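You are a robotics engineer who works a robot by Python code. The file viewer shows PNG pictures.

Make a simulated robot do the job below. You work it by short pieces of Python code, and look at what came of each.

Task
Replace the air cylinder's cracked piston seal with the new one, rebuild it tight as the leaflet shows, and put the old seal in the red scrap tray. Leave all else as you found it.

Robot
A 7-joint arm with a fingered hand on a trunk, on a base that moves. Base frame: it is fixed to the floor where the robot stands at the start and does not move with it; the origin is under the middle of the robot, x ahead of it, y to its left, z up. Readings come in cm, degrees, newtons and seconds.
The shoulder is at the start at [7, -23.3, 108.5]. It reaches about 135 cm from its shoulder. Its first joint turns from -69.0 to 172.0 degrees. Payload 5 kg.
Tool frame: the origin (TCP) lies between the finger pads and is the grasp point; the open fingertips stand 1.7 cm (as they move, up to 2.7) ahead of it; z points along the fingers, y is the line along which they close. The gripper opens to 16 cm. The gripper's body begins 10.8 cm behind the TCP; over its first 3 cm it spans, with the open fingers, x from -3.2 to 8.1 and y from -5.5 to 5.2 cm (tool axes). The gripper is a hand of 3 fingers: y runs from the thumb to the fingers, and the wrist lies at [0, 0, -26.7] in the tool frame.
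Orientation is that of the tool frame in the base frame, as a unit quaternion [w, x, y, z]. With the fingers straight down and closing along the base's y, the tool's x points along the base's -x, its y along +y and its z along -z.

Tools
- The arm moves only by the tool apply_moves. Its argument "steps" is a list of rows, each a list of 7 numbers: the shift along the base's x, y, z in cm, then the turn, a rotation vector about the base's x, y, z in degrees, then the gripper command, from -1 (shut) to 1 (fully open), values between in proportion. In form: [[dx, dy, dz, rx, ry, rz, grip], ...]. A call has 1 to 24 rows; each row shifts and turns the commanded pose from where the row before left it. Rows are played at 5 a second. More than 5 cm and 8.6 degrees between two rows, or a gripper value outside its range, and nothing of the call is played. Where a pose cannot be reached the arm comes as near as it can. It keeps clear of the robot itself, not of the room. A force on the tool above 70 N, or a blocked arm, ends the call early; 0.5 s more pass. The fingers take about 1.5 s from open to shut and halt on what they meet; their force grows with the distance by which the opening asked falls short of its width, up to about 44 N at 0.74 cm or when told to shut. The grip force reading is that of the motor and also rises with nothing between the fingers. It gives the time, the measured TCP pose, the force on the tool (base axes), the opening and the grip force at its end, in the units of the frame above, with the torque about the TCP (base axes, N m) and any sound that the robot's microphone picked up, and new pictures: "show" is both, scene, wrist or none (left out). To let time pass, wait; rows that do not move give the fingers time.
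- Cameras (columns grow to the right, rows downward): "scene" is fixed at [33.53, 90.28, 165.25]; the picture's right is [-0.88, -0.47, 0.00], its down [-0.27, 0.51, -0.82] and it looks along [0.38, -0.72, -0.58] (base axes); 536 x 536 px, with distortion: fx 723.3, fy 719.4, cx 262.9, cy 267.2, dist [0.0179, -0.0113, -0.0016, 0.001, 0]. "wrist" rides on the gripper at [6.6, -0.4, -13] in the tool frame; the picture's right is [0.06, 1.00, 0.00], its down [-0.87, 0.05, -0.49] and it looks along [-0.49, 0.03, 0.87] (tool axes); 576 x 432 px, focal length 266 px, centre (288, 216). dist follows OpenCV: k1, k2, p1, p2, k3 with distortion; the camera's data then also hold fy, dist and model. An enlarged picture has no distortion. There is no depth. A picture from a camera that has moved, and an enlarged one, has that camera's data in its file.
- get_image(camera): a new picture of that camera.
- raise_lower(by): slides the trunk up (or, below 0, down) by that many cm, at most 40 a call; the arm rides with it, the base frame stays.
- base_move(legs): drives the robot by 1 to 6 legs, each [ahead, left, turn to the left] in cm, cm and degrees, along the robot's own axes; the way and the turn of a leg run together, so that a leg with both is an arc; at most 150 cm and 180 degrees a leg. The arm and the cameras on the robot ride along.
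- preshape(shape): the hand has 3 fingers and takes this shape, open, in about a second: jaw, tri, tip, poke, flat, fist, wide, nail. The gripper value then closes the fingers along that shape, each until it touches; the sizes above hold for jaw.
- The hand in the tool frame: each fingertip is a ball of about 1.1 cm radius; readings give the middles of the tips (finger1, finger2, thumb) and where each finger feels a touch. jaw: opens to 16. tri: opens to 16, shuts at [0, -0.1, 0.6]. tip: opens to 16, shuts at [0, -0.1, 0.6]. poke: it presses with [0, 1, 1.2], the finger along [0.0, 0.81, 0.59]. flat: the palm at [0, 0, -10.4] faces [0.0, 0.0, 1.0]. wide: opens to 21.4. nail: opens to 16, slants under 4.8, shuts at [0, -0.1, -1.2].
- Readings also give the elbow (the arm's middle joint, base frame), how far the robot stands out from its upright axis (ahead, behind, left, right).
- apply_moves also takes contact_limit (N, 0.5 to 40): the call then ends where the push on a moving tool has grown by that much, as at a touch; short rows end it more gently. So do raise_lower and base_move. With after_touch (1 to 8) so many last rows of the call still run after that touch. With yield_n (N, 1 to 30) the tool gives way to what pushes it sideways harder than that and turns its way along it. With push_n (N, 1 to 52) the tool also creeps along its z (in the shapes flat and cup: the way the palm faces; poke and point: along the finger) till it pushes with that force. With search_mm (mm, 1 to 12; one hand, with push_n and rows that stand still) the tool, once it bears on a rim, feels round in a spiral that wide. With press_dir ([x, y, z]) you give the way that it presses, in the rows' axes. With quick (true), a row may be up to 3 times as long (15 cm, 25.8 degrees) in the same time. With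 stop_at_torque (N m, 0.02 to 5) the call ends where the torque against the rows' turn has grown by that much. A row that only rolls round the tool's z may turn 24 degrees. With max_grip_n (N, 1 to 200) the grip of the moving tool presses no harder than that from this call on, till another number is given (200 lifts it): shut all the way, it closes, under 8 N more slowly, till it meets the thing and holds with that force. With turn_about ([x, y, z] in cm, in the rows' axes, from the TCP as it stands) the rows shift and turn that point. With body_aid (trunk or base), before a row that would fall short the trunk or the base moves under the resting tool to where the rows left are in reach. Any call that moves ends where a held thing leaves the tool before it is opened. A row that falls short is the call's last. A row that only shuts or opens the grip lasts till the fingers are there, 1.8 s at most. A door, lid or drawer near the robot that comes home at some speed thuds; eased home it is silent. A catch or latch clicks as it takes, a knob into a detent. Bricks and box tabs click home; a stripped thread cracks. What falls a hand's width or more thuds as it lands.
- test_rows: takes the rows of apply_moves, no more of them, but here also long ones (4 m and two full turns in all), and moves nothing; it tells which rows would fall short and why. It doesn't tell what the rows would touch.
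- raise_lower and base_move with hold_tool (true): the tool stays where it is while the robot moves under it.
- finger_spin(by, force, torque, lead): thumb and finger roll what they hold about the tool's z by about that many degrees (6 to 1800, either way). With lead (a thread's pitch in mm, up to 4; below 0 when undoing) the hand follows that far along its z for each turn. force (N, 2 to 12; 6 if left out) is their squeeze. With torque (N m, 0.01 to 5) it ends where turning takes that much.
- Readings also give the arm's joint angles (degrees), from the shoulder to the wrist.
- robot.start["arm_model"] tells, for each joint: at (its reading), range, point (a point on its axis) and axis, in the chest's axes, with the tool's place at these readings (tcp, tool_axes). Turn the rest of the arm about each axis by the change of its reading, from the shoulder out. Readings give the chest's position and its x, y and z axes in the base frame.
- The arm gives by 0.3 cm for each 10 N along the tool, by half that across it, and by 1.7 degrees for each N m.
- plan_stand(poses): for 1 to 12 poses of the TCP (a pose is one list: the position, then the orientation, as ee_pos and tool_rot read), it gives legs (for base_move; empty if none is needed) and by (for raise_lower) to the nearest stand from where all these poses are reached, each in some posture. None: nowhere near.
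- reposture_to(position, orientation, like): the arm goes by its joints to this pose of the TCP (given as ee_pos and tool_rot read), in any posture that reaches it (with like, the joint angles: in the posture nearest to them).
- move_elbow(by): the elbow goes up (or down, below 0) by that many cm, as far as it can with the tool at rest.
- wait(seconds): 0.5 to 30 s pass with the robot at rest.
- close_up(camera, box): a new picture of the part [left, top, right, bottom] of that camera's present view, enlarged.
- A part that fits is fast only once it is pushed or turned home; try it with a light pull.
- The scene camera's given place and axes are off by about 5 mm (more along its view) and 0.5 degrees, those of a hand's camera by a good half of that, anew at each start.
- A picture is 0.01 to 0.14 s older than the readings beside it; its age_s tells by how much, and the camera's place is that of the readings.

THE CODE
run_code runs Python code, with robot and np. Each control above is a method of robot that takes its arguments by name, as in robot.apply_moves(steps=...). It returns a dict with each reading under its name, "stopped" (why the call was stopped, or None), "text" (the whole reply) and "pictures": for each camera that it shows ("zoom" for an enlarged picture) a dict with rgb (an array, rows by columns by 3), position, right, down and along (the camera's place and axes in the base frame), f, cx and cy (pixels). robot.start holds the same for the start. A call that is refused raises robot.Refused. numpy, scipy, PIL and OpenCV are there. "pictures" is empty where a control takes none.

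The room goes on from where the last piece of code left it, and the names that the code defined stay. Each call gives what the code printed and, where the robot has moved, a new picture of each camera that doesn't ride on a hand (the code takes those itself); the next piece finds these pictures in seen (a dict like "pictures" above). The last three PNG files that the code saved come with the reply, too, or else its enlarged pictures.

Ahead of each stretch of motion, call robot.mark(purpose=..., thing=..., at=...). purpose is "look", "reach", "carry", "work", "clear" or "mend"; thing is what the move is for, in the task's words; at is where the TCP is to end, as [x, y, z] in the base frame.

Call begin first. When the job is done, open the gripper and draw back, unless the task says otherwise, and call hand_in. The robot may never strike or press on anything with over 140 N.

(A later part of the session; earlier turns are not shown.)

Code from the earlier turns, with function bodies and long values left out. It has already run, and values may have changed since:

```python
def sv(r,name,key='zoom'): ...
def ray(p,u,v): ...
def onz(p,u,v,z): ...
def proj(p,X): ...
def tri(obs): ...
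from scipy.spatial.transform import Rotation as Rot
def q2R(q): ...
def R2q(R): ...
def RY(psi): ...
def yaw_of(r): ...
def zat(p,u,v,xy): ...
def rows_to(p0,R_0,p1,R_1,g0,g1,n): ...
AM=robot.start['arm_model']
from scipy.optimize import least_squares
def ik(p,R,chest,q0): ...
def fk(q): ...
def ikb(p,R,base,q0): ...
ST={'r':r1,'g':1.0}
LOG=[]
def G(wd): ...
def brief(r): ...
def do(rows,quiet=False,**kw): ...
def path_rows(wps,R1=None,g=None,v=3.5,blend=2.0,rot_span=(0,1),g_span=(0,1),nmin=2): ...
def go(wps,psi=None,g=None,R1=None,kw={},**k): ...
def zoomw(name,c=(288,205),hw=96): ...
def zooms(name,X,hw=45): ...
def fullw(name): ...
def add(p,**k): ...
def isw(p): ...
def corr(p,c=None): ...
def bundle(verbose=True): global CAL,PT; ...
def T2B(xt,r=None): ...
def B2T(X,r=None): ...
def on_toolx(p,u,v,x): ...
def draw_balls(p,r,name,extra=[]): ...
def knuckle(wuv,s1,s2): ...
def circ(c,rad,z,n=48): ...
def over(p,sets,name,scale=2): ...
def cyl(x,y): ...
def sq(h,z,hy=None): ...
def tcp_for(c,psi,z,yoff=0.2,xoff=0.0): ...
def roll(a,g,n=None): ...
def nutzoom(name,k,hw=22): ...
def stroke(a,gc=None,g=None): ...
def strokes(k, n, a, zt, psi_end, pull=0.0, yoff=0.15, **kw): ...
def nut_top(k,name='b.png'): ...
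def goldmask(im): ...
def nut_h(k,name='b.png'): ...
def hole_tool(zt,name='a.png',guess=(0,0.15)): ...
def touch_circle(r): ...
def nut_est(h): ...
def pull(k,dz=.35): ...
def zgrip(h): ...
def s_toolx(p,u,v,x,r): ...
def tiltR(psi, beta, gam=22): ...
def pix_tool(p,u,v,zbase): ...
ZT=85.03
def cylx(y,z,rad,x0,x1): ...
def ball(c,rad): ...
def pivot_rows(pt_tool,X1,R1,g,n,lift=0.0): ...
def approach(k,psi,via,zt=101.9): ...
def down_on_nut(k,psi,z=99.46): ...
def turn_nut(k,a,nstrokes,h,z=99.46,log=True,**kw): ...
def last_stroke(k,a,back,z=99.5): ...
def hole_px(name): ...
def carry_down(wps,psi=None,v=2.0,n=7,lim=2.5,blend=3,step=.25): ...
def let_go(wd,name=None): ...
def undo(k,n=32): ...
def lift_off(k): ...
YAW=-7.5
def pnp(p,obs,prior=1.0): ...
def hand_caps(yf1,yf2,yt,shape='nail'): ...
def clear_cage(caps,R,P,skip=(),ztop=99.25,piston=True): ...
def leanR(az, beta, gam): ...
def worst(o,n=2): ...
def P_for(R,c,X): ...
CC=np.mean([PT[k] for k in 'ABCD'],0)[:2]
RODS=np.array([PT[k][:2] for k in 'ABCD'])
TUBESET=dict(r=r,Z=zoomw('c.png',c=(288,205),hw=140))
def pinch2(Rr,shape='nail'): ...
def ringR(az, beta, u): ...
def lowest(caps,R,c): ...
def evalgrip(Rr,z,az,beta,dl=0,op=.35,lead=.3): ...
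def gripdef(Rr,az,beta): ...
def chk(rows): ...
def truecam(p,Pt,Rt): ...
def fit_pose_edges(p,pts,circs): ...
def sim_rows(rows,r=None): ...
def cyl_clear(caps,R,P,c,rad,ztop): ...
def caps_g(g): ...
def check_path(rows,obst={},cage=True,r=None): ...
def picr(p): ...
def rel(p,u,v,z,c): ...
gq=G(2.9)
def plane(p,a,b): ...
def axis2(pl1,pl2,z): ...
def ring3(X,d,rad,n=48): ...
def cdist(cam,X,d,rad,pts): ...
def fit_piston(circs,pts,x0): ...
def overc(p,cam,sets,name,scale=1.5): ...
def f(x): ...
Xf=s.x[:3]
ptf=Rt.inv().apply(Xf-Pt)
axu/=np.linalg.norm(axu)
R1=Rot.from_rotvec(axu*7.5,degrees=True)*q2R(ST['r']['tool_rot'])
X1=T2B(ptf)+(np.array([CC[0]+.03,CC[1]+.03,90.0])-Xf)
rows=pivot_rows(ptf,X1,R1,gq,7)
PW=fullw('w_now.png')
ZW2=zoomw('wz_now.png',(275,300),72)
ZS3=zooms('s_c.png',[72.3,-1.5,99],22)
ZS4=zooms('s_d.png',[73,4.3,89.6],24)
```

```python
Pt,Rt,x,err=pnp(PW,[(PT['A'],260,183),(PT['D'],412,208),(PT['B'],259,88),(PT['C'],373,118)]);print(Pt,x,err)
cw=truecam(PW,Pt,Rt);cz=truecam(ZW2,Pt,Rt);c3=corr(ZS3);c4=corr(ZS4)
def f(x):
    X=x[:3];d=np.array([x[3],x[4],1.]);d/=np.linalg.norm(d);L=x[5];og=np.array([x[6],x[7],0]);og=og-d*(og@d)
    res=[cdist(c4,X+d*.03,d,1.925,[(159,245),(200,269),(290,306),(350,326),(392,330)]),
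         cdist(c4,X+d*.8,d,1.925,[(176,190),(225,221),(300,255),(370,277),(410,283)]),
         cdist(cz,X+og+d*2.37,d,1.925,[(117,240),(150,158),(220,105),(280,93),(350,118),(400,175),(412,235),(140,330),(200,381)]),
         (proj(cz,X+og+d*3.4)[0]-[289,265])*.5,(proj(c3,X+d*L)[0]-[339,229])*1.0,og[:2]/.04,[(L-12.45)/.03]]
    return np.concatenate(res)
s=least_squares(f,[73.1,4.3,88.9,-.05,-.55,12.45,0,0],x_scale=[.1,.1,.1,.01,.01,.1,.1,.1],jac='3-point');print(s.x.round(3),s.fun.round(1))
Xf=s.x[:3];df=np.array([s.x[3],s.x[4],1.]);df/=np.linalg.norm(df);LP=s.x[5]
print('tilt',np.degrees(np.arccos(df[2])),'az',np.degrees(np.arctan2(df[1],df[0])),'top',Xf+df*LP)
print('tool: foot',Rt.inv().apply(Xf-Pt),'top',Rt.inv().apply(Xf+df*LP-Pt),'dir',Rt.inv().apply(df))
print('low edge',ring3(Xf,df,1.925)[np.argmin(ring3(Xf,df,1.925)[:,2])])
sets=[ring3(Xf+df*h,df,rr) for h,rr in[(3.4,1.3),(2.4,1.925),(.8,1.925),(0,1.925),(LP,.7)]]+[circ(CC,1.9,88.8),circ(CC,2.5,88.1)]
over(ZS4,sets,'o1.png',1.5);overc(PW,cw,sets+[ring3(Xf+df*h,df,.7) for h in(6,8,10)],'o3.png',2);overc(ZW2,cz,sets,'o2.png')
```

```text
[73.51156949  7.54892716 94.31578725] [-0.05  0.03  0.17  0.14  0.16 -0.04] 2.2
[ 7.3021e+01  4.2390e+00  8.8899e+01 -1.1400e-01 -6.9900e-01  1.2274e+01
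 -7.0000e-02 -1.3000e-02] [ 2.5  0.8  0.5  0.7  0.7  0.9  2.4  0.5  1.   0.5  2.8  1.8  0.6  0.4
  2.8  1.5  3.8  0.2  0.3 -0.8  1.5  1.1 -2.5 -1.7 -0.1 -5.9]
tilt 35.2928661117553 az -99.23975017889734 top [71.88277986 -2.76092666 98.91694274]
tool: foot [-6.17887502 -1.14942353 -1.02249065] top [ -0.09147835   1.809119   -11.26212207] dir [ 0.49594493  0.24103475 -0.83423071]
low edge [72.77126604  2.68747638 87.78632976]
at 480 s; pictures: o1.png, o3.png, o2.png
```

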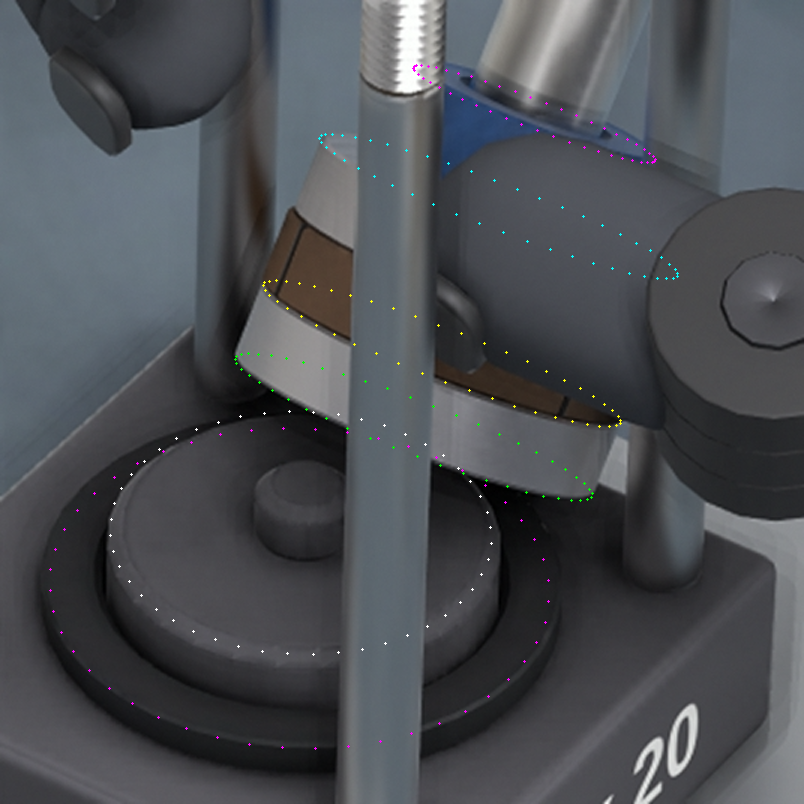

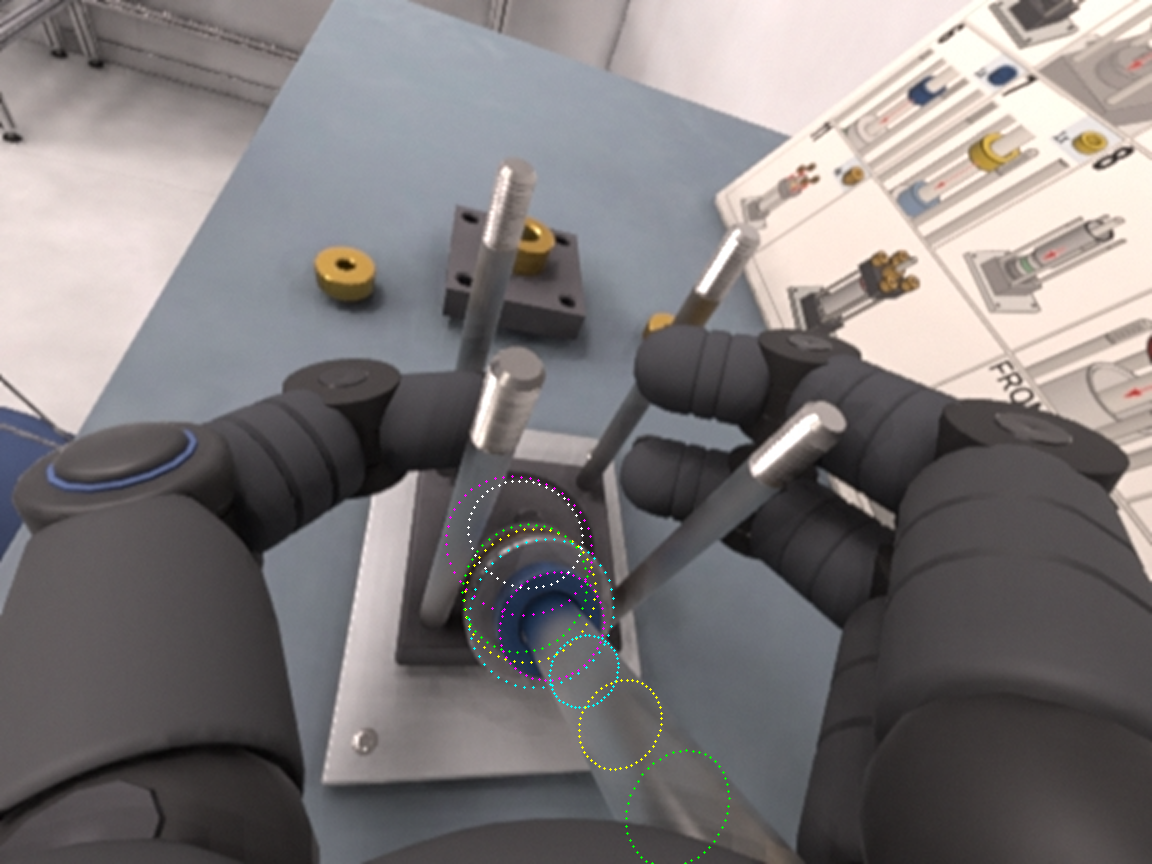

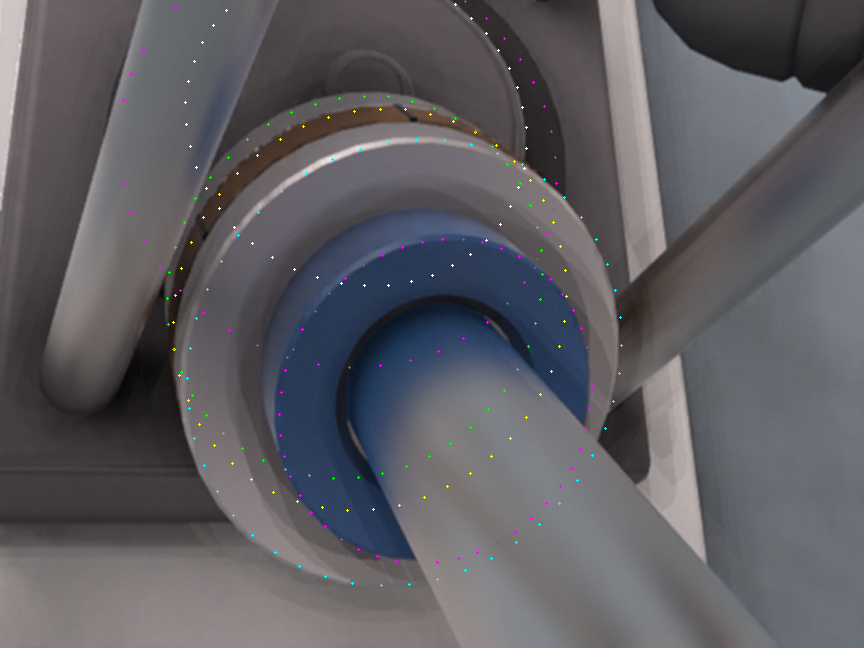

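```python
print(AM)
PIV=ring3(Xf,df,1.925,360)[np.argmin(ring3(Xf,df,1.925,360)[:,2])];print(PIV)
PHI=np.degrees(np.arctan2(df[1],df[0]));TH0=np.degrees(np.arccos(df[2]))
def rodframe(th,phi=PHI):
    t,p=np.radians(th),np.radians(phi);o=np.array([np.cos(p),np.sin(p),0])
    a=o*np.sin(t)+np.array([0,0,np.cos(t)]);f=o*np.cos(t)-np.array([0,0,np.sin(t)]);s=np.cross(a,f)
    foot=PIV-1.925*f
    return foot,a,f,s
def handR(th,rho,dx,dy,phi=PHI):
    """rod direction in the tool frame is (dx,dy,-1); y_tool points to cos(rho) s + sin(rho) f"""
    foot,a,f,s=rodframe(th,phi);d=np.array([dx,dy,-1.]);d/=np.linalg.norm(d)
    yt=np.array([0,1.,0]);yt=yt-d*(yt@d);yt/=np.linalg.norm(yt)
    yb=np.cos(np.radians(rho))*s+np.sin(np.radians(rho))*f
    return Rot.from_matrix(np.stack([a,yb,np.cross(a,yb)],1)@np.stack([d,yt,np.cross(d,yt)],1).T)
foot,a_,f_,s_=rodframe(TH0);print(foot,a_,f_,s_)
yb=Rt.apply([0,1,0]);print('rho now',np.degrees(np.arctan2(yb@f_,yb@s_)),'fall in tool',Rt.inv().apply(f_))
r0=ST['r'];Ra=q2R(r0['tool_rot']);Pa=np.array(r0['ee_pos'])
def reach_txt(P,R):
    dv=(R*Ra.inv()).as_rotvec(degrees=True);n=6
    return robot.test_rows(steps=[[*map(float,(P-Pa)/n),*map(float,dv/n),0.]]*n)['text']
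for th in(35,50,62):
  for rho in (30,50,70,90):
    R=handR(th,rho,0,.3);foot,a_,f_,s_=rodframe(th);P=foot+a_*12.3-R.apply([0,2.2,-10.5])
    print(th,rho,P.round(1),reach_txt(P,R)[:230])
```

```text
{'at': [-9.85, 140.47, 17.17, 104.84, -75.09, 47.48, 34.08], 'range': [[-66.0, 170.0], [-23.0, 147.0], [-147.0, 147.0], [2.0, 144.0], [-84.0, 84.0], [-115.0, 115.0], [-172.0, 172.0]], 'point': [[6.7, -14.0, 0.14], [6.7, -22.8, 0.18], [8.89, -33.46, 13.04], [17.66, -57.48, 43.14], [57.58, -43.35, 38.6], [61.49, -49.16, 32.31], [61.52, -49.21, 26.81]], 'axis': [[0.0, -1.0, 0.0048], [-0.9857, 0.0008, 0.1684], [0.1299, -0.6329, 0.7633], [-0.1886, 0.74, 0.6456], [0.3748, -0.5534, 0.7438], [0.8286, 0.5598, -0.001], [0.0048, -0.0089, -0.9999]], 'slides': [False, False, False, False, False, False, False], 'tcp': [61.62, -49.4, 5.63], 'tool_axes': [[-1.0, 0.0006, -0.0048], [0.0007, 1.0, -0.0089], [0.0048, -0.0089, -0.9999]]}
[72.75469252  2.69021775 87.78636137]
[73.00697435  4.2410349  88.89854168] [-0.09276797 -0.57025968  0.81620953] [-0.1310555 -0.8056193 -0.577756 ] [ 9.87025107e-01 -1.60565996e-01  1.38777878e-17]
rho now -6.011588061100017 fall in tool [-0.84194725 -0.10164181 -0.52989978]
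35 30 [73.6  2.8 89.9] would fall short: row 5, 6 (row 5: joint 7 at its end (1 is at the shoulder); short by 1.0 cm and 8.0 degrees; another posture of the arm reaches the last pose; with body_aid the robot looks for a place from which the rows are in 
35 50 [73.3  2.7 89.8] would fall short: row 4, 5, 6 (row 4: joint 7 at its end (1 is at the shoulder); short by 1.3 cm and 14.0 degrees; another posture of the arm reaches the last pose; with body_aid the robot looks for a place from which the rows are
35 70 [73.1  2.6 89.7] would fall short: row 3, 4, 5, 6 (row 3: joint 7 at its end (1 is at the shoulder); short by 1.0 cm and 13.0 degrees; another posture of the arm reaches the last pose; with body_aid the robot looks for a place from which the rows 
35 90 [72.7  2.6 89.7] would fall short: row 2, 3, 4, 5, 6 (row 2: joint 7 at its end (1 is at the shoulder); short by 0.3 cm and 5.0 degrees; another posture of the arm reaches the last pose; with body_aid the robot looks for a place from which the row
50 30 [73.5  2.3 89.9] would fall short: row 5, 6 (row 5: joint 7 at its end (1 is at the shoulder); short by 0.5 cm and 3.0 degrees; another posture of the arm reaches the last pose; with body_aid the robot looks for a place from which the rows are in 
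50 50 [73.3  2.2 89.8] would fall short: row 4, 5, 6 (row 4: joint 5, 7 at its end (1 is at the shoulder); short by 0.9 cm and 8.0 degrees; another posture of the arm reaches the last pose; with body_aid the robot looks for a place from which the rows a
50 70 [73.   2.1 89.6] would fall short: row 3, 4, 5, 6 (row 3: joint 5, 7 at its end (1 is at the shoulder); short by 0.6 cm and 8.0 degrees; another posture of the arm reaches the last pose; with body_aid the robot looks for a place from which the row
50 90 [72.7  2.1 89.6] would fall short: row 3, 4, 5, 6 (row 3: joint 5, 7 at its end (1 is at the shoulder); short by 1.3 cm and 19.0 degrees; another posture of the arm reaches the last pose; with body_aid the robot looks for a place from which the ro
62 30 [73.4  1.8 89.8] would fall short: row 6 (row 6: joint 5, 7 at its end (1 is at the shoulder); short by 0.4 cm and 4.0 degrees; another posture of the arm reaches the last pose; with body_aid the robot looks for a place from which the rows are in 
62 50 [73.2  1.8 89.6] would fall short: row 4, 5, 6 (row 4: joint 5, 7 at its end (1 is at the shoulder); short by 0.5 cm and 5.0 degrees; another posture of the arm reaches the last pose; with body_aid the robot looks for a place from which the rows a
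62 70 [72.9  1.7 89.5] would fall short: row 3, 4, 5, 6 (row 3: joint 5, 7 at its end (1 is at the shoulder); short by 0.5 cm and 6.0 degrees; another posture of the arm reaches the last pose; with body_aid the robot looks for a place from which the row
62 90 [72.6  1.8 89.4] would fall short: row 3, 4, 5, 6 (row 3: joint 5, 7 at its end (1 is at the shoulder); short by 1.2 cm and 17.0 degrees; another posture of the arm reaches the last pose; with body_aid the robot looks for a place from which the ro
at 480 s; pictures: scene
```

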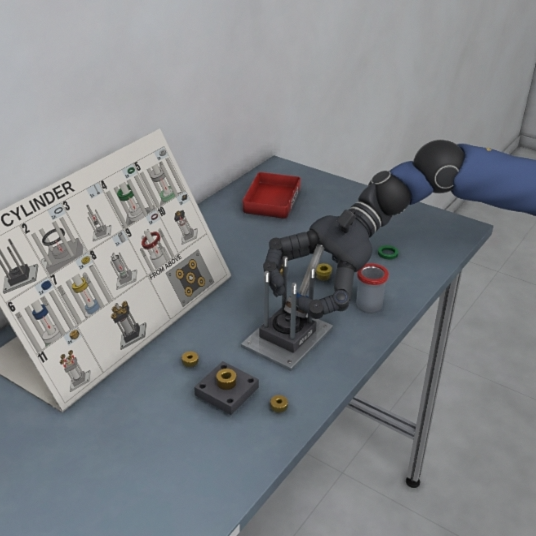

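```python
AX=np.array(AM['axis']);AP=np.array(AM['point']);Q0=np.array(AM['at']);QR=np.array(AM['range'])
def fk(q,r=None,dz=0):
    r=r or ST['r'];R=Rot.identity();t=np.zeros(3);el=None
    for i in range(7):
        if i==3: el=R.apply(AP[3])+t
        Ri=Rot.from_rotvec(AX[i]/np.linalg.norm(AX[i])*(q[i]-Q0[i]),degrees=True)
        t=t+R.apply(AP[i]-Ri.apply(AP[i]));R=R*Ri
    P=R.apply(AM['tcp'])+t;Rr=R*Rot.from_matrix(np.array(AM['tool_axes']).T)
    C=Rot.from_matrix(np.array(r['chest axes']).T);c=np.array(r['chest position'])+[0,0,dz]
    return c+C.apply(P),C*Rr,c+C.apply(el)
qn=np.array(ST['r']['joint angles']);P,R,el=fk(qn);print(P,ST['r']['ee_pos'],(R*Ra.inv()).as_rotvec(degrees=True),el,ST['r']['elbow'])
def ik(P1,R1,q0,elz=None,dz=0,lim=False):
    def f(q):
        P,R,el=fk(q,dz=dz);res=[P-P1,(R*R1.inv()).as_rotvec(degrees=True)*.5,(q-q0)*1e-3]
        if elz is not None: res.append([(el[2]-elz)*.1])
        return np.concatenate(res)
    s=least_squares(f,np.clip(q0,QR[:,0]+.1,QR[:,1]-.1) if lim else q0,bounds=(QR[:,0],QR[:,1]) if lim else (-np.inf,np.inf));return s.x,np.abs(s.fun[:6]).max()
q=qn.copy()
for elz in (90,100,110,120,130,140,150,158):
    q,e=ik(P,R,q,elz);print(elz,q.round(0),round(e,2),fk(q)[2].round(0))
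    for th,rho in((40,60),(40,90),(55,60)):
        R1=handR(th,rho,0,.3);foot,a_,f_,s_=rodframe(th);P1=foot+a_*12.3-R1.apply([0,2.2,-10.5])
        q2,e=ik(P1,R1,q,elz);print('     ',th,rho,q2.round(0),round(e,2))
```

```text
[73.18440278  7.90560738 94.57510339] [73.56, 7.52, 94.15] [-0.13399523 -0.13941788 -0.04887462] [ 21.76935949 -39.48119404  99.33491679] [21.78, -39.15, 99.42]
90 [-13.  69.  34. 124. -58.  30. 141.] 0.0 [ 25. -37.  90.]
      40 60 [  38.   62.    3.  123. -113.    8.  213.] 0.0
      40 90 [-135.  122.  178.  117. -121.   11.  241.] 0.0
      55 60 [ 15.  68.  18. 121. -93.  17. 207.] 0.0
100 [-41.  78.  51. 125. -42.  33. 145.] 0.0 [ 22. -40. 100.]
      40 60 [-139.  104.  167.  124.  -94.   13.  213.] 0.0
      40 90 [-128.  108.  157.  119. -102.   17.  239.] 0.0
      55 60 [ -2.  80.  24. 122. -76.  22. 209.] 0.0
110 [-99.  81.  98. 125. -25.  35. 148.] 0.0 [ 21. -40. 110.]
      40 60 [-86.  94. 105. 125. -79.  17. 214.] 0.0
      40 90 [-88.  99. 108. 120. -87.  23. 240.] 0.0
      55 60 [-102.   86.  113.  123.  -61.   25.  211.] 0.0
120 [-147.   75.  135.  125.   -9.   36.  152.] 0.0 [ 22. -39. 120.]
      40 60 [-368.  101.  377.  126.  -64.   20.  216.] 0.0
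      40 90 [-27. 103.  38. 121. -71.  27. 242.] 0.0
      55 60 [-156.   77.  157.  124.  -45.   28.  214.] 0.0
130 [-170.   66.  146.  125.   10.   36.  156.] 0.0 [ 25. -36. 130.]
      40 60 [-181.   67.  181.  126.  -48.   23.  219.] 0.0
      40 90 [-191.   67.  191.  122.  -55.   30.  245.] 0.0
      55 60 [-169.   66.  159.  125.  -28.   30.  218.] 0.0
140 [-186.   53.  147.  125.   32.   34.  162.] 0.0 [ 31. -29. 140.]
      40 60 [-182.   55.  171.  127.  -31.   25.  222.] 0.0
      40 90 [-188.   55.  178.  123.  -37.   33.  249.] 0.0
      55 60 [-179.   54.  156.  125.   -9.   31.  222.] 0.0
150 [-209.   32.  138.  123.   71.   28.  169.] 0.02 [ 48. -12. 148.]
      40 60 [ -7. 140. -18. 127.  -9.  26. 226.] 0.0
      40 90 [ -41.  182.  306.  122. -296.   29.  273.] 0.0
      55 60 [-191.   38.  148.  125.   18.   31.  229.] 0.0
158 [-209.   32.  138.  123.   71.   28.  169.] 0.09 [ 48. -12. 148.]
      40 60 [-201.   16.  144.  127.   29.   25.  234.] 0.0
      40 90 [-203.   16.  147.  123.   26.   34.  265.] 0.01
      55 60 [-204.   24.  139.  124.   45.   28.  235.] 0.03
at 480 s; pictures: none, as the robot has not moved
```

```python
seenw={}
for r in LOG:
    if r.get('shape')=='nail' and 'fingertips' in r:
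        w=round(r['gripper_width'],1)
        if w not in seenw: seenw[w]=r['fingertips']
for w in sorted(seenw): print(w,seenw[w])
seenw={}
for r in LOG:
    if r.get('shape')=='tip' and 'fingertips' in r:
        w=round(r['gripper_width'],0)
        if w not in seenw: seenw[w]=r['fingertips']
for w in sorted(seenw): print('tip',w,seenw[w])
print(robot.start['text'][:3000])
```

```text
1.5 [[1.52, 1.74, -1.13], [-1.49, 1.69, -1.15], [-0.05, -2.24, -1.3]]
1.6 [[1.52, 1.74, -1.13], [-1.49, 1.69, -1.15], [0.01, -2.19, -1.38]]
1.8 [[1.47, 1.54, -1.19], [-1.53, 2.2, -1.16], [0.05, -2.49, -1.26]]
1.9 [[1.49, 1.66, -1.1], [-1.53, 2.2, -1.16], [0.05, -2.49, -1.26]]
2.2 [[1.59, 1.57, -1.2], [-1.53, 2.36, -1.13], [0.09, -2.34, -1.35]]
2.8 [[1.57, 2.54, -1.09], [-1.52, 2.48, -1.1], [0.02, -2.57, -1.31]]
3.0 [[1.46, 2.6, -1.08], [-1.49, 2.67, -1.14], [0.01, -2.81, -1.26]]
3.1 [[1.51, 2.13, -1.1], [-1.47, 2.85, -1.11], [0.01, -2.96, -1.33]]
3.2 [[1.55, 2.76, -1.21], [-1.49, 2.62, -1.12], [0.03, -3.03, -1.36]]
3.3 [[1.54, 2.58, -1.08], [-1.52, 2.64, -1.18], [0.01, -2.84, -1.32]]
3.4 [[1.46, 2.84, -1.15], [-1.49, 2.61, -1.17], [0.02, -2.85, -1.28]]
3.6 [[1.46, 2.84, -1.15], [-1.45, 2.8, -1.16], [0.02, -2.85, -1.28]]
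3.9 [[1.54, 2.97, -1.23], [-1.52, 2.99, -1.17], [-0.03, -3.19, -1.27]]
4.0 [[1.53, 3.07, -1.07], [-1.55, 3.05, -1.16], [0.01, -3.18, -1.28]]
4.2 [[1.57, 3.25, -1.08], [-1.42, 3.16, -1.12], [0.0, -3.28, -1.27]]
5.3 [[1.56, 3.58, -0.75], [-1.6, 3.58, -0.76], [0.01, -3.84, -0.82]]
7.0 [[1.47, 4.56, 0.51], [-1.47, 4.56, 0.51], [-0.07, -4.67, 0.28]]
tip 1.0 [[1.5, 1.61, 0.56], [-1.45, 1.69, 0.59], [0.0, -1.98, 0.47]]
tip 2.0 [[1.52, 1.74, 0.65], [-1.45, 1.69, 0.59], [0.0, -1.98, 0.47]]
tip 3.0 [[1.47, 2.64, 0.7], [-1.46, 2.64, 0.6], [-0.03, -2.84, 0.48]]
tip 4.0 [[1.5, 2.88, 0.57], [-1.52, 2.97, 0.53], [-0.09, -2.96, 0.48]]
tip 5.0 [[1.52, 3.11, 0.61], [-1.53, 3.12, 0.61], [0.05, -4.15, 0.49]]
tip 6.0 [[1.48, 4.39, 0.63], [-1.57, 4.42, 0.59], [0.03, -4.4, 0.5]]
tip 8.0 [[1.45, 5.12, 0.7], [-1.45, 5.05, 0.61], [-0.03, -5.37, 0.46]]
time: 0.0
ee_pos: [62.26, -50.51, 113.21]
tool_rot: [-0.001, 0.0, 1.0, 0.0]
force: [-0.7, 0.4, -0.2]
torque: [0.05, 0.0, -0.01]
gripper_width: 15.99
finger_force: 0.1
shape: jaw
fingertips: [[1.52, 9.04, 0.76], [-1.52, 9.01, 0.7], [0.04, -9.15, 0.49]]
joint angles: [-9.9, 140.5, 17.2, 104.8, -75.1, 47.5, 34.1]
elbow: [18.32, -58.06, 151.07]
trunk travel left (down, up): [-47.5, 46.5]
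robot x, y, heading: [-0.17, 0.31, 0.3]
stands out: [68.4, 28.0, 28.0, 68.8]
chest position: [0.25, -0.51, 108.49]
chest axes: [[1.0, 0.0, -0.0028], [0.0, 1.0, 0.0048], [0.0028, -0.0048, 1.0]]
at 480 s; pictures: none, as the robot has not moved
```

```python
sv(robot.close_up(camera='scene',box=[85,150,180,245]),'l1.png')
sv(robot.close_up(camera='scene',box=[15,255,110,350]),'l2.png')
sv(robot.close_up(camera='scene',box=[0,190,110,300]),'l3.png')
```

```text
at 480 s; pictures: l1.png, l2.png, l3.png
```

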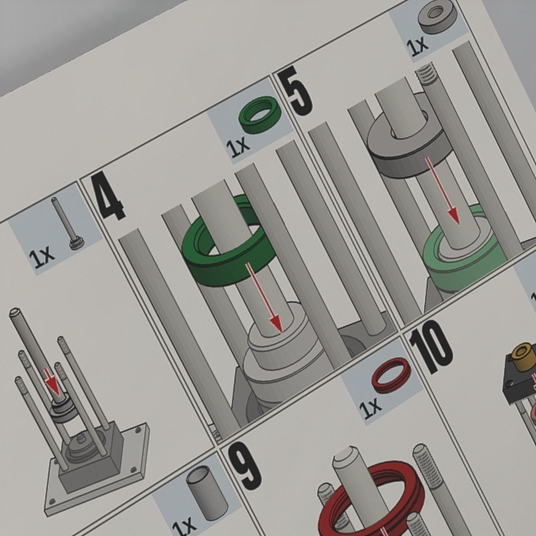

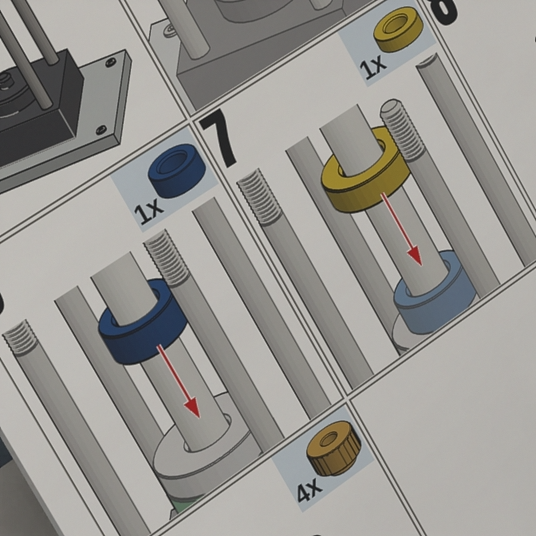

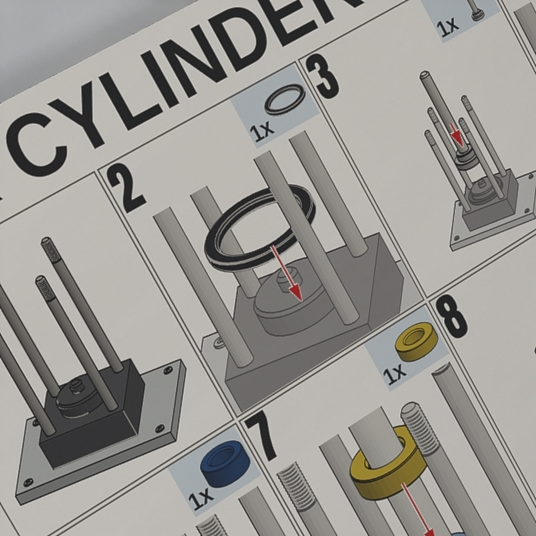

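```python
def two_link(M,D,l1,l2,sg):
    v=D-M;L=np.linalg.norm(v);L=min(L,l1+l2-1e-3);a=np.arccos(np.clip((l1*l1+L*L-l2*l2)/(2*l1*L),-1,1))
    b=np.arctan2(v[0],v[1])+sg*a;return M+l1*np.array([np.sin(b),np.cos(b)])
def caps_w(w,shape='nail'):
    k=1. if shape=='tip' else float(np.clip((w-4.7)/2.4,0,1));C=[]
    yf=w/2+1.06;yt=w/2+1.2
    T=np.array([yf,-1.15+1.7*k]);an=np.radians(67.6-k*25);D=T+2.8*np.array([np.sin(an),-np.cos(an)]);M=np.array([3.7,-10.9]);Pp=two_link(M,D,5.8,4.2,1)
    dr=(T-D)/2.8;N=T+.9*dr+.72*np.array([dr[1],-dr[0]])
    for x,n in((1.5,'f1'),(-1.5,'f2')):
        C+=[([x,*T],[x,*D],.97,n+'d'),([x,*D],[x,*Pp],1.1,n+'m'),([x,*Pp],[x,*M],1.3,n+'p'),([x-.4,*D],[x+.4,*D],.98,n+'K'),([x-.45,*N],[x+.45,*N],.06,n+'n')]
    T=np.array([-yt,-1.3+1.75*k]);an=np.radians(74.7-k*50);D=T+2.85*np.array([-np.sin(an),-np.cos(an)]);M=np.array([-4,-11.]);Pp=two_link(M,D,5.95,4.3,-1)
    dr=(T-D)/2.85;N=T+.88*dr+.9*np.array([-dr[1],dr[0]])
    C+=[([0,*T],[0,*D],1.12,'td'),([0,*D],[0,*Pp],1.2,'tm'),([0,*Pp],[0,*M],1.5,'tp'),([-.45,*D],[.45,*D],1.15,'tK'),([-.5,*N],[.5,*N],.06,'tn'),([-.6,*Pp],[.6,*Pp],1.45,'tP')]
    C+=[([0,-2.6,-14.2],[0,2.6,-14.2],3.1,'body'),([-2.6,-1,-12.3],[-2.6,-1,-15],.9,'box'),([6.8,-.4,-13.5],[6.8,-.4,-14.5],1.8,'cam'),([0,0,-17],[0,0,-27],4.0,'wrist')]
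    return [(np.array(a,float),np.array(b,float),r_,n) for a,b,r_,n in C]
# check the model against the present pictures
def cap_pts(caps,R,P,cam):
    out=[]
    for a,b,rad,n in caps:
        for t in(0,1):
            X=P+R.apply(a+(b-a)*t);d=X-cam['position'];d/=np.linalg.norm(d);out.append(ring3(X,d,rad,40))
    return np.concatenate(out)
ZH=zooms('s_b.png',[71,-3,97],85)
overc(ZH,corr(ZH),[cap_pts(caps_w(2.85),Rt,Pt,corr(ZH))],'o1.png',1.6)
print(type(TUBESET),TUBESET.keys() if isinstance(TUBESET,dict) else None)
```

```text
<class 'dict'> dict_keys(['r', 'Z'])
at 480 s; pictures: s_b.png, o1.png
```

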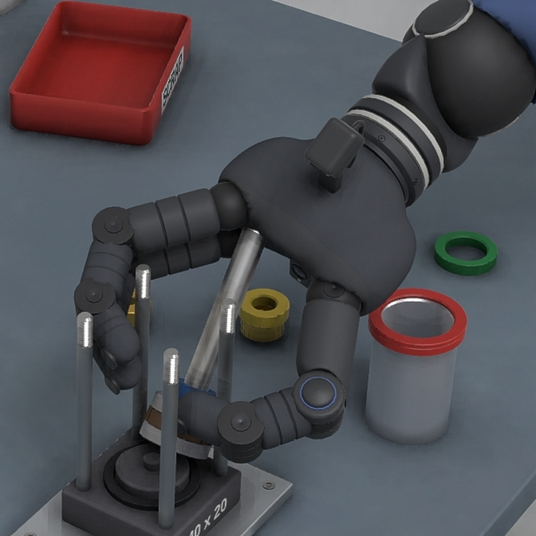

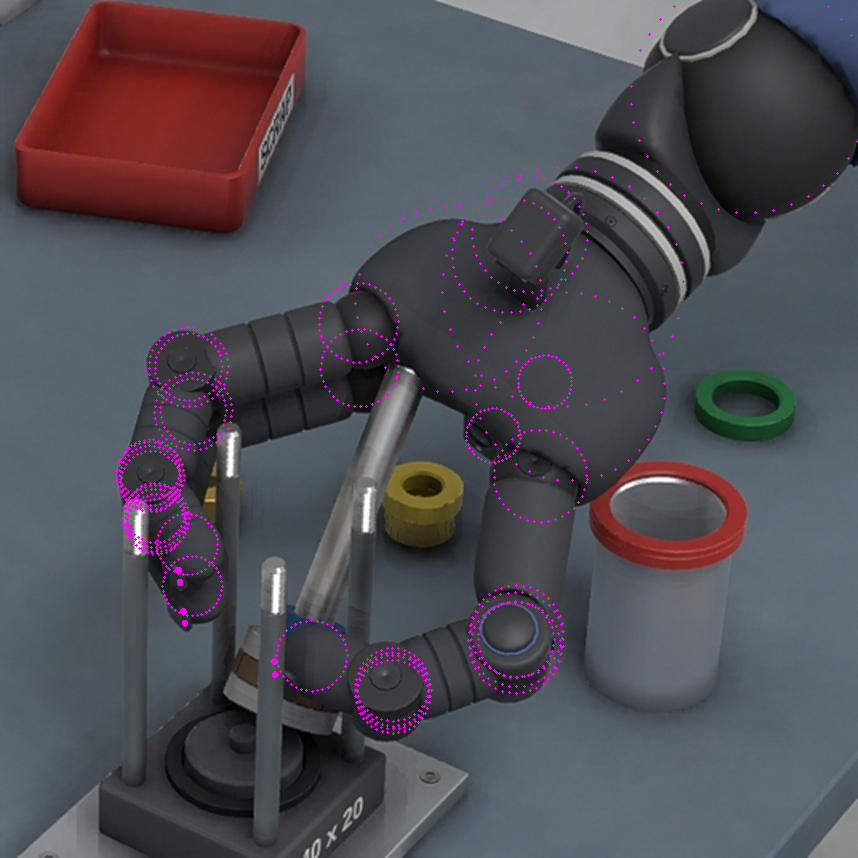

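```python
TT=np.linspace(0,1,9)[:,None]
OBST=dict(tube=((64.5,-9),2.7,92.7),ped=((74.93,-12.35),1.5,87.25),nutD=((82.58,-9.7),1.3,86.43))
RY7=Rot.from_euler('z',-YAW,degrees=True)
def box_d(X,hx,hy,ztop):
    L=RY7.apply(X-[*CC,0]);return np.linalg.norm(np.stack([np.maximum(abs(L[:,0])-hx,0),np.maximum(abs(L[:,1])-hy,0),np.maximum(X[:,2]-ztop,0)],1),axis=1)
def env_clear(caps,R,P,obst=OBST):
    A=np.array([c[0] for c in caps]);B=np.array([c[1] for c in caps]);rad=np.array([c[2] for c in caps])
    X=(A[:,None]+(B-A)[:,None]*TT[None]).reshape(-1,3);X=P+R.apply(X);n=len(caps);out={}
    def put(k,d):
        d=d.reshape(n,-1).min(1)-rad;i=d.argmin();out[k]=(d[i],caps[i][3])
    for i,c in enumerate(RODS): put('ABCD'[i],np.hypot(np.maximum(np.linalg.norm(X[:,:2]-c,axis=1)-.4,0),np.maximum(X[:,2]-99.1,0)))
    for k,(c,r_,zt) in obst.items(): put(k,np.hypot(np.maximum(np.linalg.norm(X[:,:2]-c,axis=1)-r_,0),np.maximum(X[:,2]-zt,0)))
    put('table',X[:,2]-ZT);put('block',box_d(X,3.5,3.5,87.8));put('plate',box_d(X,4.6,6.9,85.55))
    return out
def fmt(o,n=5): return ' '.join(f"{k}:{v[1]}={v[0]:.2f}" for k,v in sorted(o.items(),key=lambda x:x[1][0])[:n])
TIPT=np.array([-.1,1.8,-11.3])
def poseL(th,phi,rho,cx=0.,cy=0.,t=TIPT):
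    d=t-np.array([cx,cy,-1.2]);R=handR(th,rho,d[0]/-d[2],d[1]/-d[2],phi);foot,a,f,s=rodframe(th,phi)
    return foot+a*12.35-R.apply(t),R
res=[]
for th in range(55,81,5):
    best=[]
    for phi in range(-105,-59,5):
        for rho in range(-20,31,5):
            P,R=poseL(th,phi,rho);o={}
            for w in(3.2,4.2,4.8):
                for k,v in env_clear(caps_w(w),R,P).items():
                    if v[0]<o.get(k,(9,))[0]: o[k]=v
            best.append((min(v[0] for v in o.values()),phi,rho,o,P,R))
    best.sort(key=lambda x:-x[0])
    for b in best[:3]:
        q,e=ik(b[4],b[5],qn,99);print(th,b[1],b[2],fmt(b[3]),'q5,q7',q[[4,6]].round(0))
```

```text
55 -90 15 A:td=-0.38 D:f1d=-0.34 block:f2n=1.15 plate:f2n=2.41 tube:box=2.61 q5,q7 [-68. 154.]
55 -80 30 A:td=-0.39 D:f1d=-0.38 block:f2n=0.86 plate:f2K=1.58 table:f2K=2.03 q5,q7 [-80. 157.]
55 -105 -10 A:td=-0.39 D:f1d=-0.28 block:td=0.80 tube:box=0.86 plate:tK=2.79 q5,q7 [-54. 144.]
60 -100 -5 A:td=-0.09 D:f1n=-0.06 tube:box=0.37 block:td=1.04 plate:f2n=3.04 q5,q7 [-51. 144.]
60 -95 5 A:td=-0.09 D:f1n=-0.06 tube:box=1.06 block:f2n=1.30 plate:f2n=2.67 q5,q7 [-57. 150.]
60 -100 -10 D:f1d=-0.10 A:tn=-0.06 tube:body=0.25 block:td=0.81 plate:tK=2.66 q5,q7 [-50. 139.]
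65 -95 5 A:tn=-0.04 D:f1n=0.13 tube:body=0.33 block:f2n=1.30 plate:f2d=2.48 q5,q7 [-51. 150.]
65 -90 10 D:f1n=-0.04 A:tn=0.06 tube:body=0.79 block:f2n=1.10 plate:f2d=2.23 q5,q7 [-56. 150.]
65 -95 0 tube:body=-0.05 D:f1n=0.02 A:tn=0.07 block:f2n=1.29 plate:f2d=2.72 q5,q7 [-49. 145.]
70 -85 25 A:tn=0.20 D:f1n=0.20 plate:f2K=0.71 block:f2n=0.94 table:f2K=1.11 q5,q7 [-59. 160.]
70 -90 15 A:tn=0.17 tube:body=0.18 D:f1n=0.29 block:f2n=1.11 plate:f2K=1.51 q5,q7 [-51. 156.]
70 -85 30 A:tn=0.13 D:f1n=0.29 plate:f2K=0.33 table:f2K=0.76 block:f2n=1.04 q5,q7 [-61. 164.]
75 -85 20 tube:body=0.34 D:f1n=0.40 A:tn=0.57 plate:f2K=0.77 block:f2n=0.88 q5,q7 [-52. 157.]
75 -85 25 plate:f2K=0.33 D:f1n=0.46 A:tn=0.50 tube:body=0.69 table:f2K=0.70 q5,q7 [-54. 161.]
75 -80 25 D:f1n=0.21 plate:f2K=0.43 table:f2K=0.70 A:tn=0.71 block:f2n=0.71 q5,q7 [-60. 155.]
80 -80 20 tube:tp=0.40 D:f1n=0.43 plate:f2K=0.48 block:f2n=0.63 table:f2K=0.70 q5,q7 [-52. 153.]
80 -75 20 D:f1n=0.18 block:f2n=0.38 plate:f2K=0.56 table:f2K=0.70 tube:tp=0.74 q5,q7 [-61. 145.]
80 -75 10 D:f1n=0.17 tube:tp=0.18 block:f2d=0.29 plate:f2K=1.42 A:tn=1.43 q5,q7 [-57. 137.]
at 480 s; pictures: none, as the robot has not moved
```

```python
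def piston_clear(caps,R,P,foot,a,skip=('body',)):
    A=np.array([c[0] for c in caps]);B=np.array([c[1] for c in caps]);rad=np.array([c[2] for c in caps]);n=len(caps)
    X=P+R.apply((A[:,None]+(B-A)[:,None]*TT[None]).reshape(-1,3))-foot;h=X@a;rr=np.linalg.norm(X-np.outer(h,a),axis=1);out={}
    for k,(r_,h0,h1) in dict(stack=(1.95,0,2.4),blue=(1.3,2.4,3.4),rod=(.7,3.4,10.8)).items():
        d=np.hypot(np.maximum(rr-r_,0),np.maximum(np.maximum(h0-h,h-h1),0)).reshape(n,-1).min(1)-rad
        for i,c in enumerate(caps):
            if c[3] in skip: d[i]=9
        i=d.argmin();out[k]=(d[i],caps[i][3])
    return out
def poseR(th,phi,rho,t,c):
    d=np.array(t)-np.array(c);R=handR(th,rho,d[0]/-d[2],d[1]/-d[2],phi);foot,a,f,s=rodframe(th,phi)
    return foot+a*12.35-R.apply(t),R,foot,a
for th in (45,55,65):
  for phi in (-90,-75,-60):
    for rho in (30,45,60):
        P,R,foot,a=poseR(th,phi,rho,[0,1.9,-11.3],[0,-.2,-1.2]);cp=caps_w(4.7);o=env_clear(cp,R,P);o.update(piston_clear(cp,R,P,foot,a));q,e=ik(P,R,qn,99)
        P2,R2,foot,a=poseR(th,phi,rho,[0,4.0,-7.3],[0,-.2,-1.2]);cp=caps_w(2.5);o2=env_clear(cp,R2,P2);o2.update(piston_clear(cp,R2,P2,foot,a));q2,e=ik(P2,R2,qn,99)
        print(th,phi,rho,'|',fmt(o,3),q[[4,6]].round(0),'|',fmt(o2,3),q2[[4,6]].round(0))
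```

```text
45 -90 30 | A:td=-0.94 stack:td=0.23 D:f1d=0.37 [-81. 171.] | blue:td=-0.42 A:td=-0.41 rod:td=0.09 [-81. 181.]
45 -90 45 | A:td=-0.75 stack:td=0.23 D:f1n=0.78 [-86. 185.] | A:td=-1.12 blue:td=-0.42 rod:td=0.09 [-94. 197.]
45 -90 60 | A:tp=-0.49 stack:td=0.23 B:tK=0.95 [-90. 199.] | A:td=-0.96 blue:td=-0.42 rod:td=0.09 [-106.  211.]
45 -75 30 | A:td=-0.58 D:f1d=-0.19 stack:td=0.23 [-90. 154.] | blue:td=-0.42 rod:td=0.09 stack:td=0.15 [-81. 164.]
45 -75 45 | A:td=-1.10 D:f1n=0.15 stack:td=0.23 [-94. 168.] | A:tK=-0.57 blue:td=-0.42 rod:td=0.09 [-93. 179.]
45 -75 60 | A:td=-0.87 stack:td=0.23 D:f1n=0.48 [-98. 182.] | A:td=-1.12 blue:td=-0.42 rod:td=0.09 [-105.  194.]
45 -60 30 | D:f1d=-0.25 A:tn=0.00 stack:td=0.23 [-101.  136.] | blue:td=-0.42 rod:td=0.09 stack:td=0.15 [-85. 148.]
45 -60 45 | A:td=-0.59 D:f1d=-0.30 stack:td=0.23 [-104.  151.] | blue:td=-0.42 A:tK=-0.01 rod:td=0.09 [-96. 162.]
45 -60 60 | A:td=-1.12 D:f1d=-0.07 stack:td=0.23 [-108.  165.] | A:tK=-1.06 blue:td=-0.42 rod:td=0.09 [-107.  177.]
55 -90 30 | A:td=-0.91 stack:td=0.23 D:f1n=0.69 [-71. 170.] | blue:td=-0.42 rod:td=0.09 A:tK=0.10 [-69. 179.]
55 -90 45 | A:td=-1.12 stack:td=0.23 rod:f1p=0.97 [-75. 184.] | A:tK=-0.87 blue:td=-0.42 rod:td=0.09 [-82. 194.]
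55 -90 60 | A:td=-0.79 stack:td=0.23 table:f2K=0.88 [-80. 197.] | A:tm=-1.20 blue:td=-0.42 rod:td=0.09 [-94. 207.]
55 -75 30 | A:td=-0.24 D:f1n=0.14 stack:td=0.23 [-83. 152.] | blue:td=-0.42 rod:td=0.09 stack:td=0.15 [-72. 163.]
55 -75 45 | A:td=-0.87 stack:td=0.23 D:f1n=0.37 [-87. 166.] | blue:td=-0.42 A:tK=-0.20 rod:td=0.09 [-85. 177.]
55 -75 60 | A:td=-1.12 stack:td=0.23 D:f1n=0.66 [-92. 179.] | A:tK=-0.98 blue:td=-0.42 rod:td=0.09 [-97. 190.]
55 -60 30 | D:f1d=-0.16 block:f2d=0.11 stack:td=0.23 [-98. 133.] | blue:td=-0.42 rod:td=0.09 stack:td=0.15 [-80. 147.]
55 -60 45 | A:td=-0.19 D:f1n=-0.06 stack:td=0.23 [-102.  147.] | blue:td=-0.42 rod:td=0.09 stack:td=0.15 [-91. 160.]
55 -60 60 | A:td=-0.87 D:f1n=0.01 stack:td=0.23 [-105.  161.] | A:tK=-0.43 blue:td=-0.42 rod:td=0.09 [-103.  173.]
65 -90 30 | A:td=-0.39 stack:td=0.23 rod:f2p=0.97 [-60. 170.] | blue:td=-0.42 rod:td=0.09 stack:td=0.15 [-58. 178.]
65 -90 45 | A:td=-0.84 stack:td=0.23 table:f2K=0.36 [-65. 183.] | blue:td=-0.42 A:tK=0.00 rod:td=0.09 [-71. 192.]
65 -90 60 | A:td=-1.12 table:f2K=-0.13 stack:td=0.23 [-70. 196.] | blue:td=-0.42 A:tm=-0.33 rod:td=0.09 [-83. 204.]
65 -75 30 | stack:td=0.23 A:tn=0.26 D:f1n=0.39 [-76. 152.] | blue:td=-0.42 rod:td=0.09 stack:td=0.15 [-64. 164.]
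65 -75 45 | A:td=-0.17 plate:f2K=-0.01 stack:td=0.23 [-80. 165.] | blue:td=-0.42 rod:td=0.09 stack:td=0.15 [-77. 176.]
65 -75 60 | A:tK=-0.82 table:f2K=-0.13 plate:f2d=0.09 [-85. 177.] | blue:td=-0.42 rod:td=0.09 stack:td=0.15 [-90. 187.]
65 -60 30 | block:f2d=-0.02 D:f1d=0.07 stack:td=0.23 [-96. 129.] | blue:td=-0.42 rod:td=0.09 stack:td=0.15 [-76. 148.]
65 -60 45 | D:f1n=0.00 plate:f2K=0.15 stack:td=0.23 [-100.  143.] | blue:td=-0.42 rod:td=0.09 stack:td=0.15 [-87. 159.]
65 -60 60 | plate:f2m=-0.59 A:tK=-0.19 table:f2K=-0.13 [-104.  156.] | blue:td=-0.42 rod:td=0.09 stack:td=0.15 [-99. 169.]
at 480 s; pictures: none, as the robot has not moved
```

```python
import time as _t
def fast_clear(w,R,P,foot,a,obst=OBST):
    caps=caps_w(w);A=np.array([c[0] for c in caps]);B=np.array([c[1] for c in caps]);rad=np.array([c[2] for c in caps]);n=len(caps)
    X=P+R.apply((A[:,None]+(B-A)[:,None]*TT[None]).reshape(-1,3));out=[]
    m=lambda d:(d.reshape(n,-1).min(1)-rad)
    for c in RODS: out.append(m(np.hypot(np.maximum(np.linalg.norm(X[:,:2]-c,axis=1)-.4,0),np.maximum(X[:,2]-99.1,0))).min())
    for k,(c,r_,zt) in obst.items(): out.append(m(np.hypot(np.maximum(np.linalg.norm(X[:,:2]-c,axis=1)-r_,0),np.maximum(X[:,2]-zt,0))).min()-(.4 if k=='tube' else .2))
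    out+= [m(X[:,2]-ZT).min(),m(box_d(X,3.5,3.5,87.8)).min(),m(box_d(X,4.6,6.9,85.55)).min()]
    Y=X-foot;h=Y@a;rr=np.linalg.norm(Y-np.outer(h,a),axis=1)
    out.append(m(np.hypot(np.maximum(rr-1.95,0),np.maximum(np.maximum(-h,h-2.4),0))).min())
    return np.array(out)
NM=['A','B','C','D','tube-.4','ped','nutD','table','block','plate','stack']
def pose_v(v,t=TIPT):
    th,phi,rho,dx,dy,w=v;R=handR(th,rho,dx,dy,phi);foot,a,f,s=rodframe(th,phi);return foot+a*12.35-R.apply(t),R,foot,a
from scipy.optimize import minimize
for th in (62,66,70,74,78):
    def cost(x):
        v=[th,x[0]*10,x[1]*10,x[2]*.1,.19,0];P,R,foot,a=pose_v(v)
        c=np.concatenate([fast_clear(w,R,P,foot,a)[:-1] for w in(3.3,4.0,4.7)])
        return np.log(np.exp(-c*15).sum())/15+max(0,abs(x[2])-.5)
    s=minimize(cost,[-8,2.2,0],method='Nelder-Mead',options=dict(xatol=.02,fatol=.005));x=s.x
    P,R,foot,a=pose_v([th,x[0]*10,x[1]*10,x[2]*.1,.19,0]);c=np.min([fast_clear(w,R,P,foot,a) for w in(3.3,4,4.7)],0)
    print(th,(x*[10,10,.1]).round(2),dict(zip(NM,c.round(2).tolist())),ik(P,R,qn,99)[0][[4,6]].round(0))
```

```text
62 [-76.62  32.01  -0.  ] {'A': -0.0, 'B': 5.15, 'C': 4.71, 'D': -0.06, 'tube-.4': 3.6, 'ped': 5.09, 'nutD': 4.19, 'table': 1.38, 'block': 0.77, 'plate': 1.01, 'stack': -0.37} [-78. 155.]
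66 [-82.58  28.33  -0.  ] {'A': 0.1, 'B': 5.25, 'C': 5.15, 'D': 0.04, 'tube-.4': 2.14, 'ped': 4.1, 'nutD': 3.91, 'table': 1.28, 'block': 0.95, 'plate': 0.88, 'stack': -0.37} [-66. 160.]
70 [-85.74  22.8   -0.  ] {'A': 0.27, 'B': 5.47, 'C': 5.43, 'D': 0.26, 'tube-.4': 0.72, 'ped': 3.42, 'nutD': 3.76, 'table': 1.35, 'block': 1.02, 'plate': 0.99, 'stack': -0.37} [-57. 159.]
74 [-83.69  25.03  -0.  ] {'A': 0.57, 'B': 5.76, 'C': 5.57, 'D': 0.41, 'tube-.4': 0.58, 'ped': 2.67, 'nutD': 3.38, 'table': 0.85, 'block': 0.94, 'plate': 0.52, 'stack': -0.37} [-55. 160.]
78 [-80.25  22.71  -0.  ] {'A': 0.96, 'B': 6.16, 'C': 5.57, 'D': 0.42, 'tube-.4': 0.53, 'ped': 2.11, 'nutD': 3.17, 'table': 0.71, 'block': 0.74, 'plate': 0.49, 'stack': -0.37} [-54. 156.]
at 480 s; pictures: none, as the robot has not moved
```

```python
dnow=Rt.inv().apply(df);v0=np.array([TH0,PHI,-6.0,dnow[0]/-dnow[2],dnow[1]/-dnow[2],6.8]);print(v0)
vE=np.array([73,-84,24,0,.19,4.7])
TH=[41,47,53,59,64,68,71,72.5]
sc=np.array([10,10,.1,.1,1])
def unpack(x): return np.vstack([v0,np.c_[TH,x.reshape(-1,5)*sc],vE])
def resid(x):
    V=unpack(x);res=[]
    for i in range(len(V)-1):
        for u in((0,.5) if i else (.5,)):
            v=V[i]+(V[i+1]-V[i])*u;P,R,foot,a=pose_v(v);c=fast_clear(v[5],R,P,foot,a)
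            tgt=np.array([.5,.5,.5,.5,.5,.5,.5,.6,.5,.5,.25]);res.append(np.maximum(tgt-c,0)*10)
    D=np.diff(V[:,1:],axis=0)/sc;res.append(D.ravel()*.35);res.append(np.diff(D,axis=0).ravel()*.35)
    res.append(np.maximum(.45-V[1:-1,3],0)*2.5);res.append(np.maximum(.15-V[1:-1,4],0)*10)
    return np.concatenate(res)
u=(np.array(TH)-TH0)/(73-TH0);x0=(v0[1:]+np.outer(u,vE[1:]-v0[1:]));x0[:,2]=np.interp(u,[0,.7,1],[.59,.35,0.05]);x0[:,4]=np.interp(u,[0,.85,1],[7.5,7.5,6]);x0=(x0/sc).ravel()
t0=_t.time();s=least_squares(resid,x0,max_nfev=25,diff_step=1e-3);print(_t.time()-t0,s.cost)
VP=unpack(s.x)
for v in VP:
    P,R,foot,a=pose_v(v);c=fast_clear(v[5],R,P,foot,a);z=R.apply([0,0,1])
    print(v.round(2),P.round(1),'beta %.0f az %.0f'%(np.degrees(np.arccos(-z[2])),np.degrees(np.arctan2(-z[1],-z[0]))),{NM[i]:round(c[i],2) for i in np.argsort(c)[:3]},ik(P,R,qn,99)[0][[4,6]].round(0))
```

```text
[ 35.29286611 -99.23975018  -6.           0.59449373   0.28893057
   6.8       ]
21.689439296722412 3.790799292274494
[ 35.29 -99.24  -6.     0.59   0.29   6.8 ] [73.5  7.5 94.4] beta 68 az -109 {'C': np.float64(0.21), 'B': np.float64(0.39), 'D': np.float64(0.93)} [-43. 144.]
[ 41.   -95.23  -2.98   0.53   0.27   6.85] [73.4  6.7 94.3] beta 70 az -106 {'C': np.float64(0.84), 'B': np.float64(0.85), 'D': np.float64(1.44)} [-41. 145.]
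[ 47.   -90.51  -1.55   0.46   0.25   6.87] [73.2  5.9 94.1] beta 73 az -102 {'C': np.float64(1.24), 'D': np.float64(1.51), 'A': np.float64(1.68)} [-41. 144.]
[ 53.   -85.39  -0.54   0.39   0.23   6.89] [73.   5.  93.7] beta 75 az -97 {'tube-.4': np.float64(1.11), 'D': np.float64(1.12), 'A': np.float64(1.15)} [-43. 141.]
[ 59.   -80.19   0.58   0.29   0.21   6.89] [72.9  4.2 92.9] beta 76 az -92 {'A': np.float64(0.69), 'D': np.float64(0.82), 'tube-.4': np.float64(0.96)} [-49. 137.]
[ 64.   -75.08   2.34   0.16   0.2    6.85] [73.   3.5 91.7] beta 73 az -87 {'A': np.float64(0.53), 'D': np.float64(0.7), 'tube-.4': np.float64(0.7)} [-60. 130.]
[ 6.800e+01 -7.081e+01  4.910e+00  2.000e-02  2.100e-01  6.680e+00] [73.3  2.9 90.2] beta 69 az -84 {'tube-.4': np.float64(0.5), 'block': np.float64(0.58), 'A': np.float64(0.62)} [-71. 124.]
[ 7.100e+01 -7.263e+01  8.720e+00 -7.000e-02  2.500e-01  6.200e+00] [73.8  2.4 89.1] beta 65 az -87 {'stack': np.float64(0.25), 'A': np.float64(0.5), 'tube-.4': np.float64(0.54)} [-70. 131.]
[ 72.5  -77.77  15.73  -0.09   0.23   5.24] [73.3  2.1 88.9] beta 64 az -90 {'stack': np.float64(0.24), 'block': np.float64(0.5), 'tube-.4': np.float64(0.56)} [-67. 142.]
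[ 73.   -84.    24.     0.     0.19   4.7 ] [73.1  2.4 89.8] beta 69 az -95 {'stack': np.float64(0.32), 'A': np.float64(0.51), 'tube-.4': np.float64(0.58)} [-55. 159.]
at 480 s; pictures: none, as the robot has not moved
```

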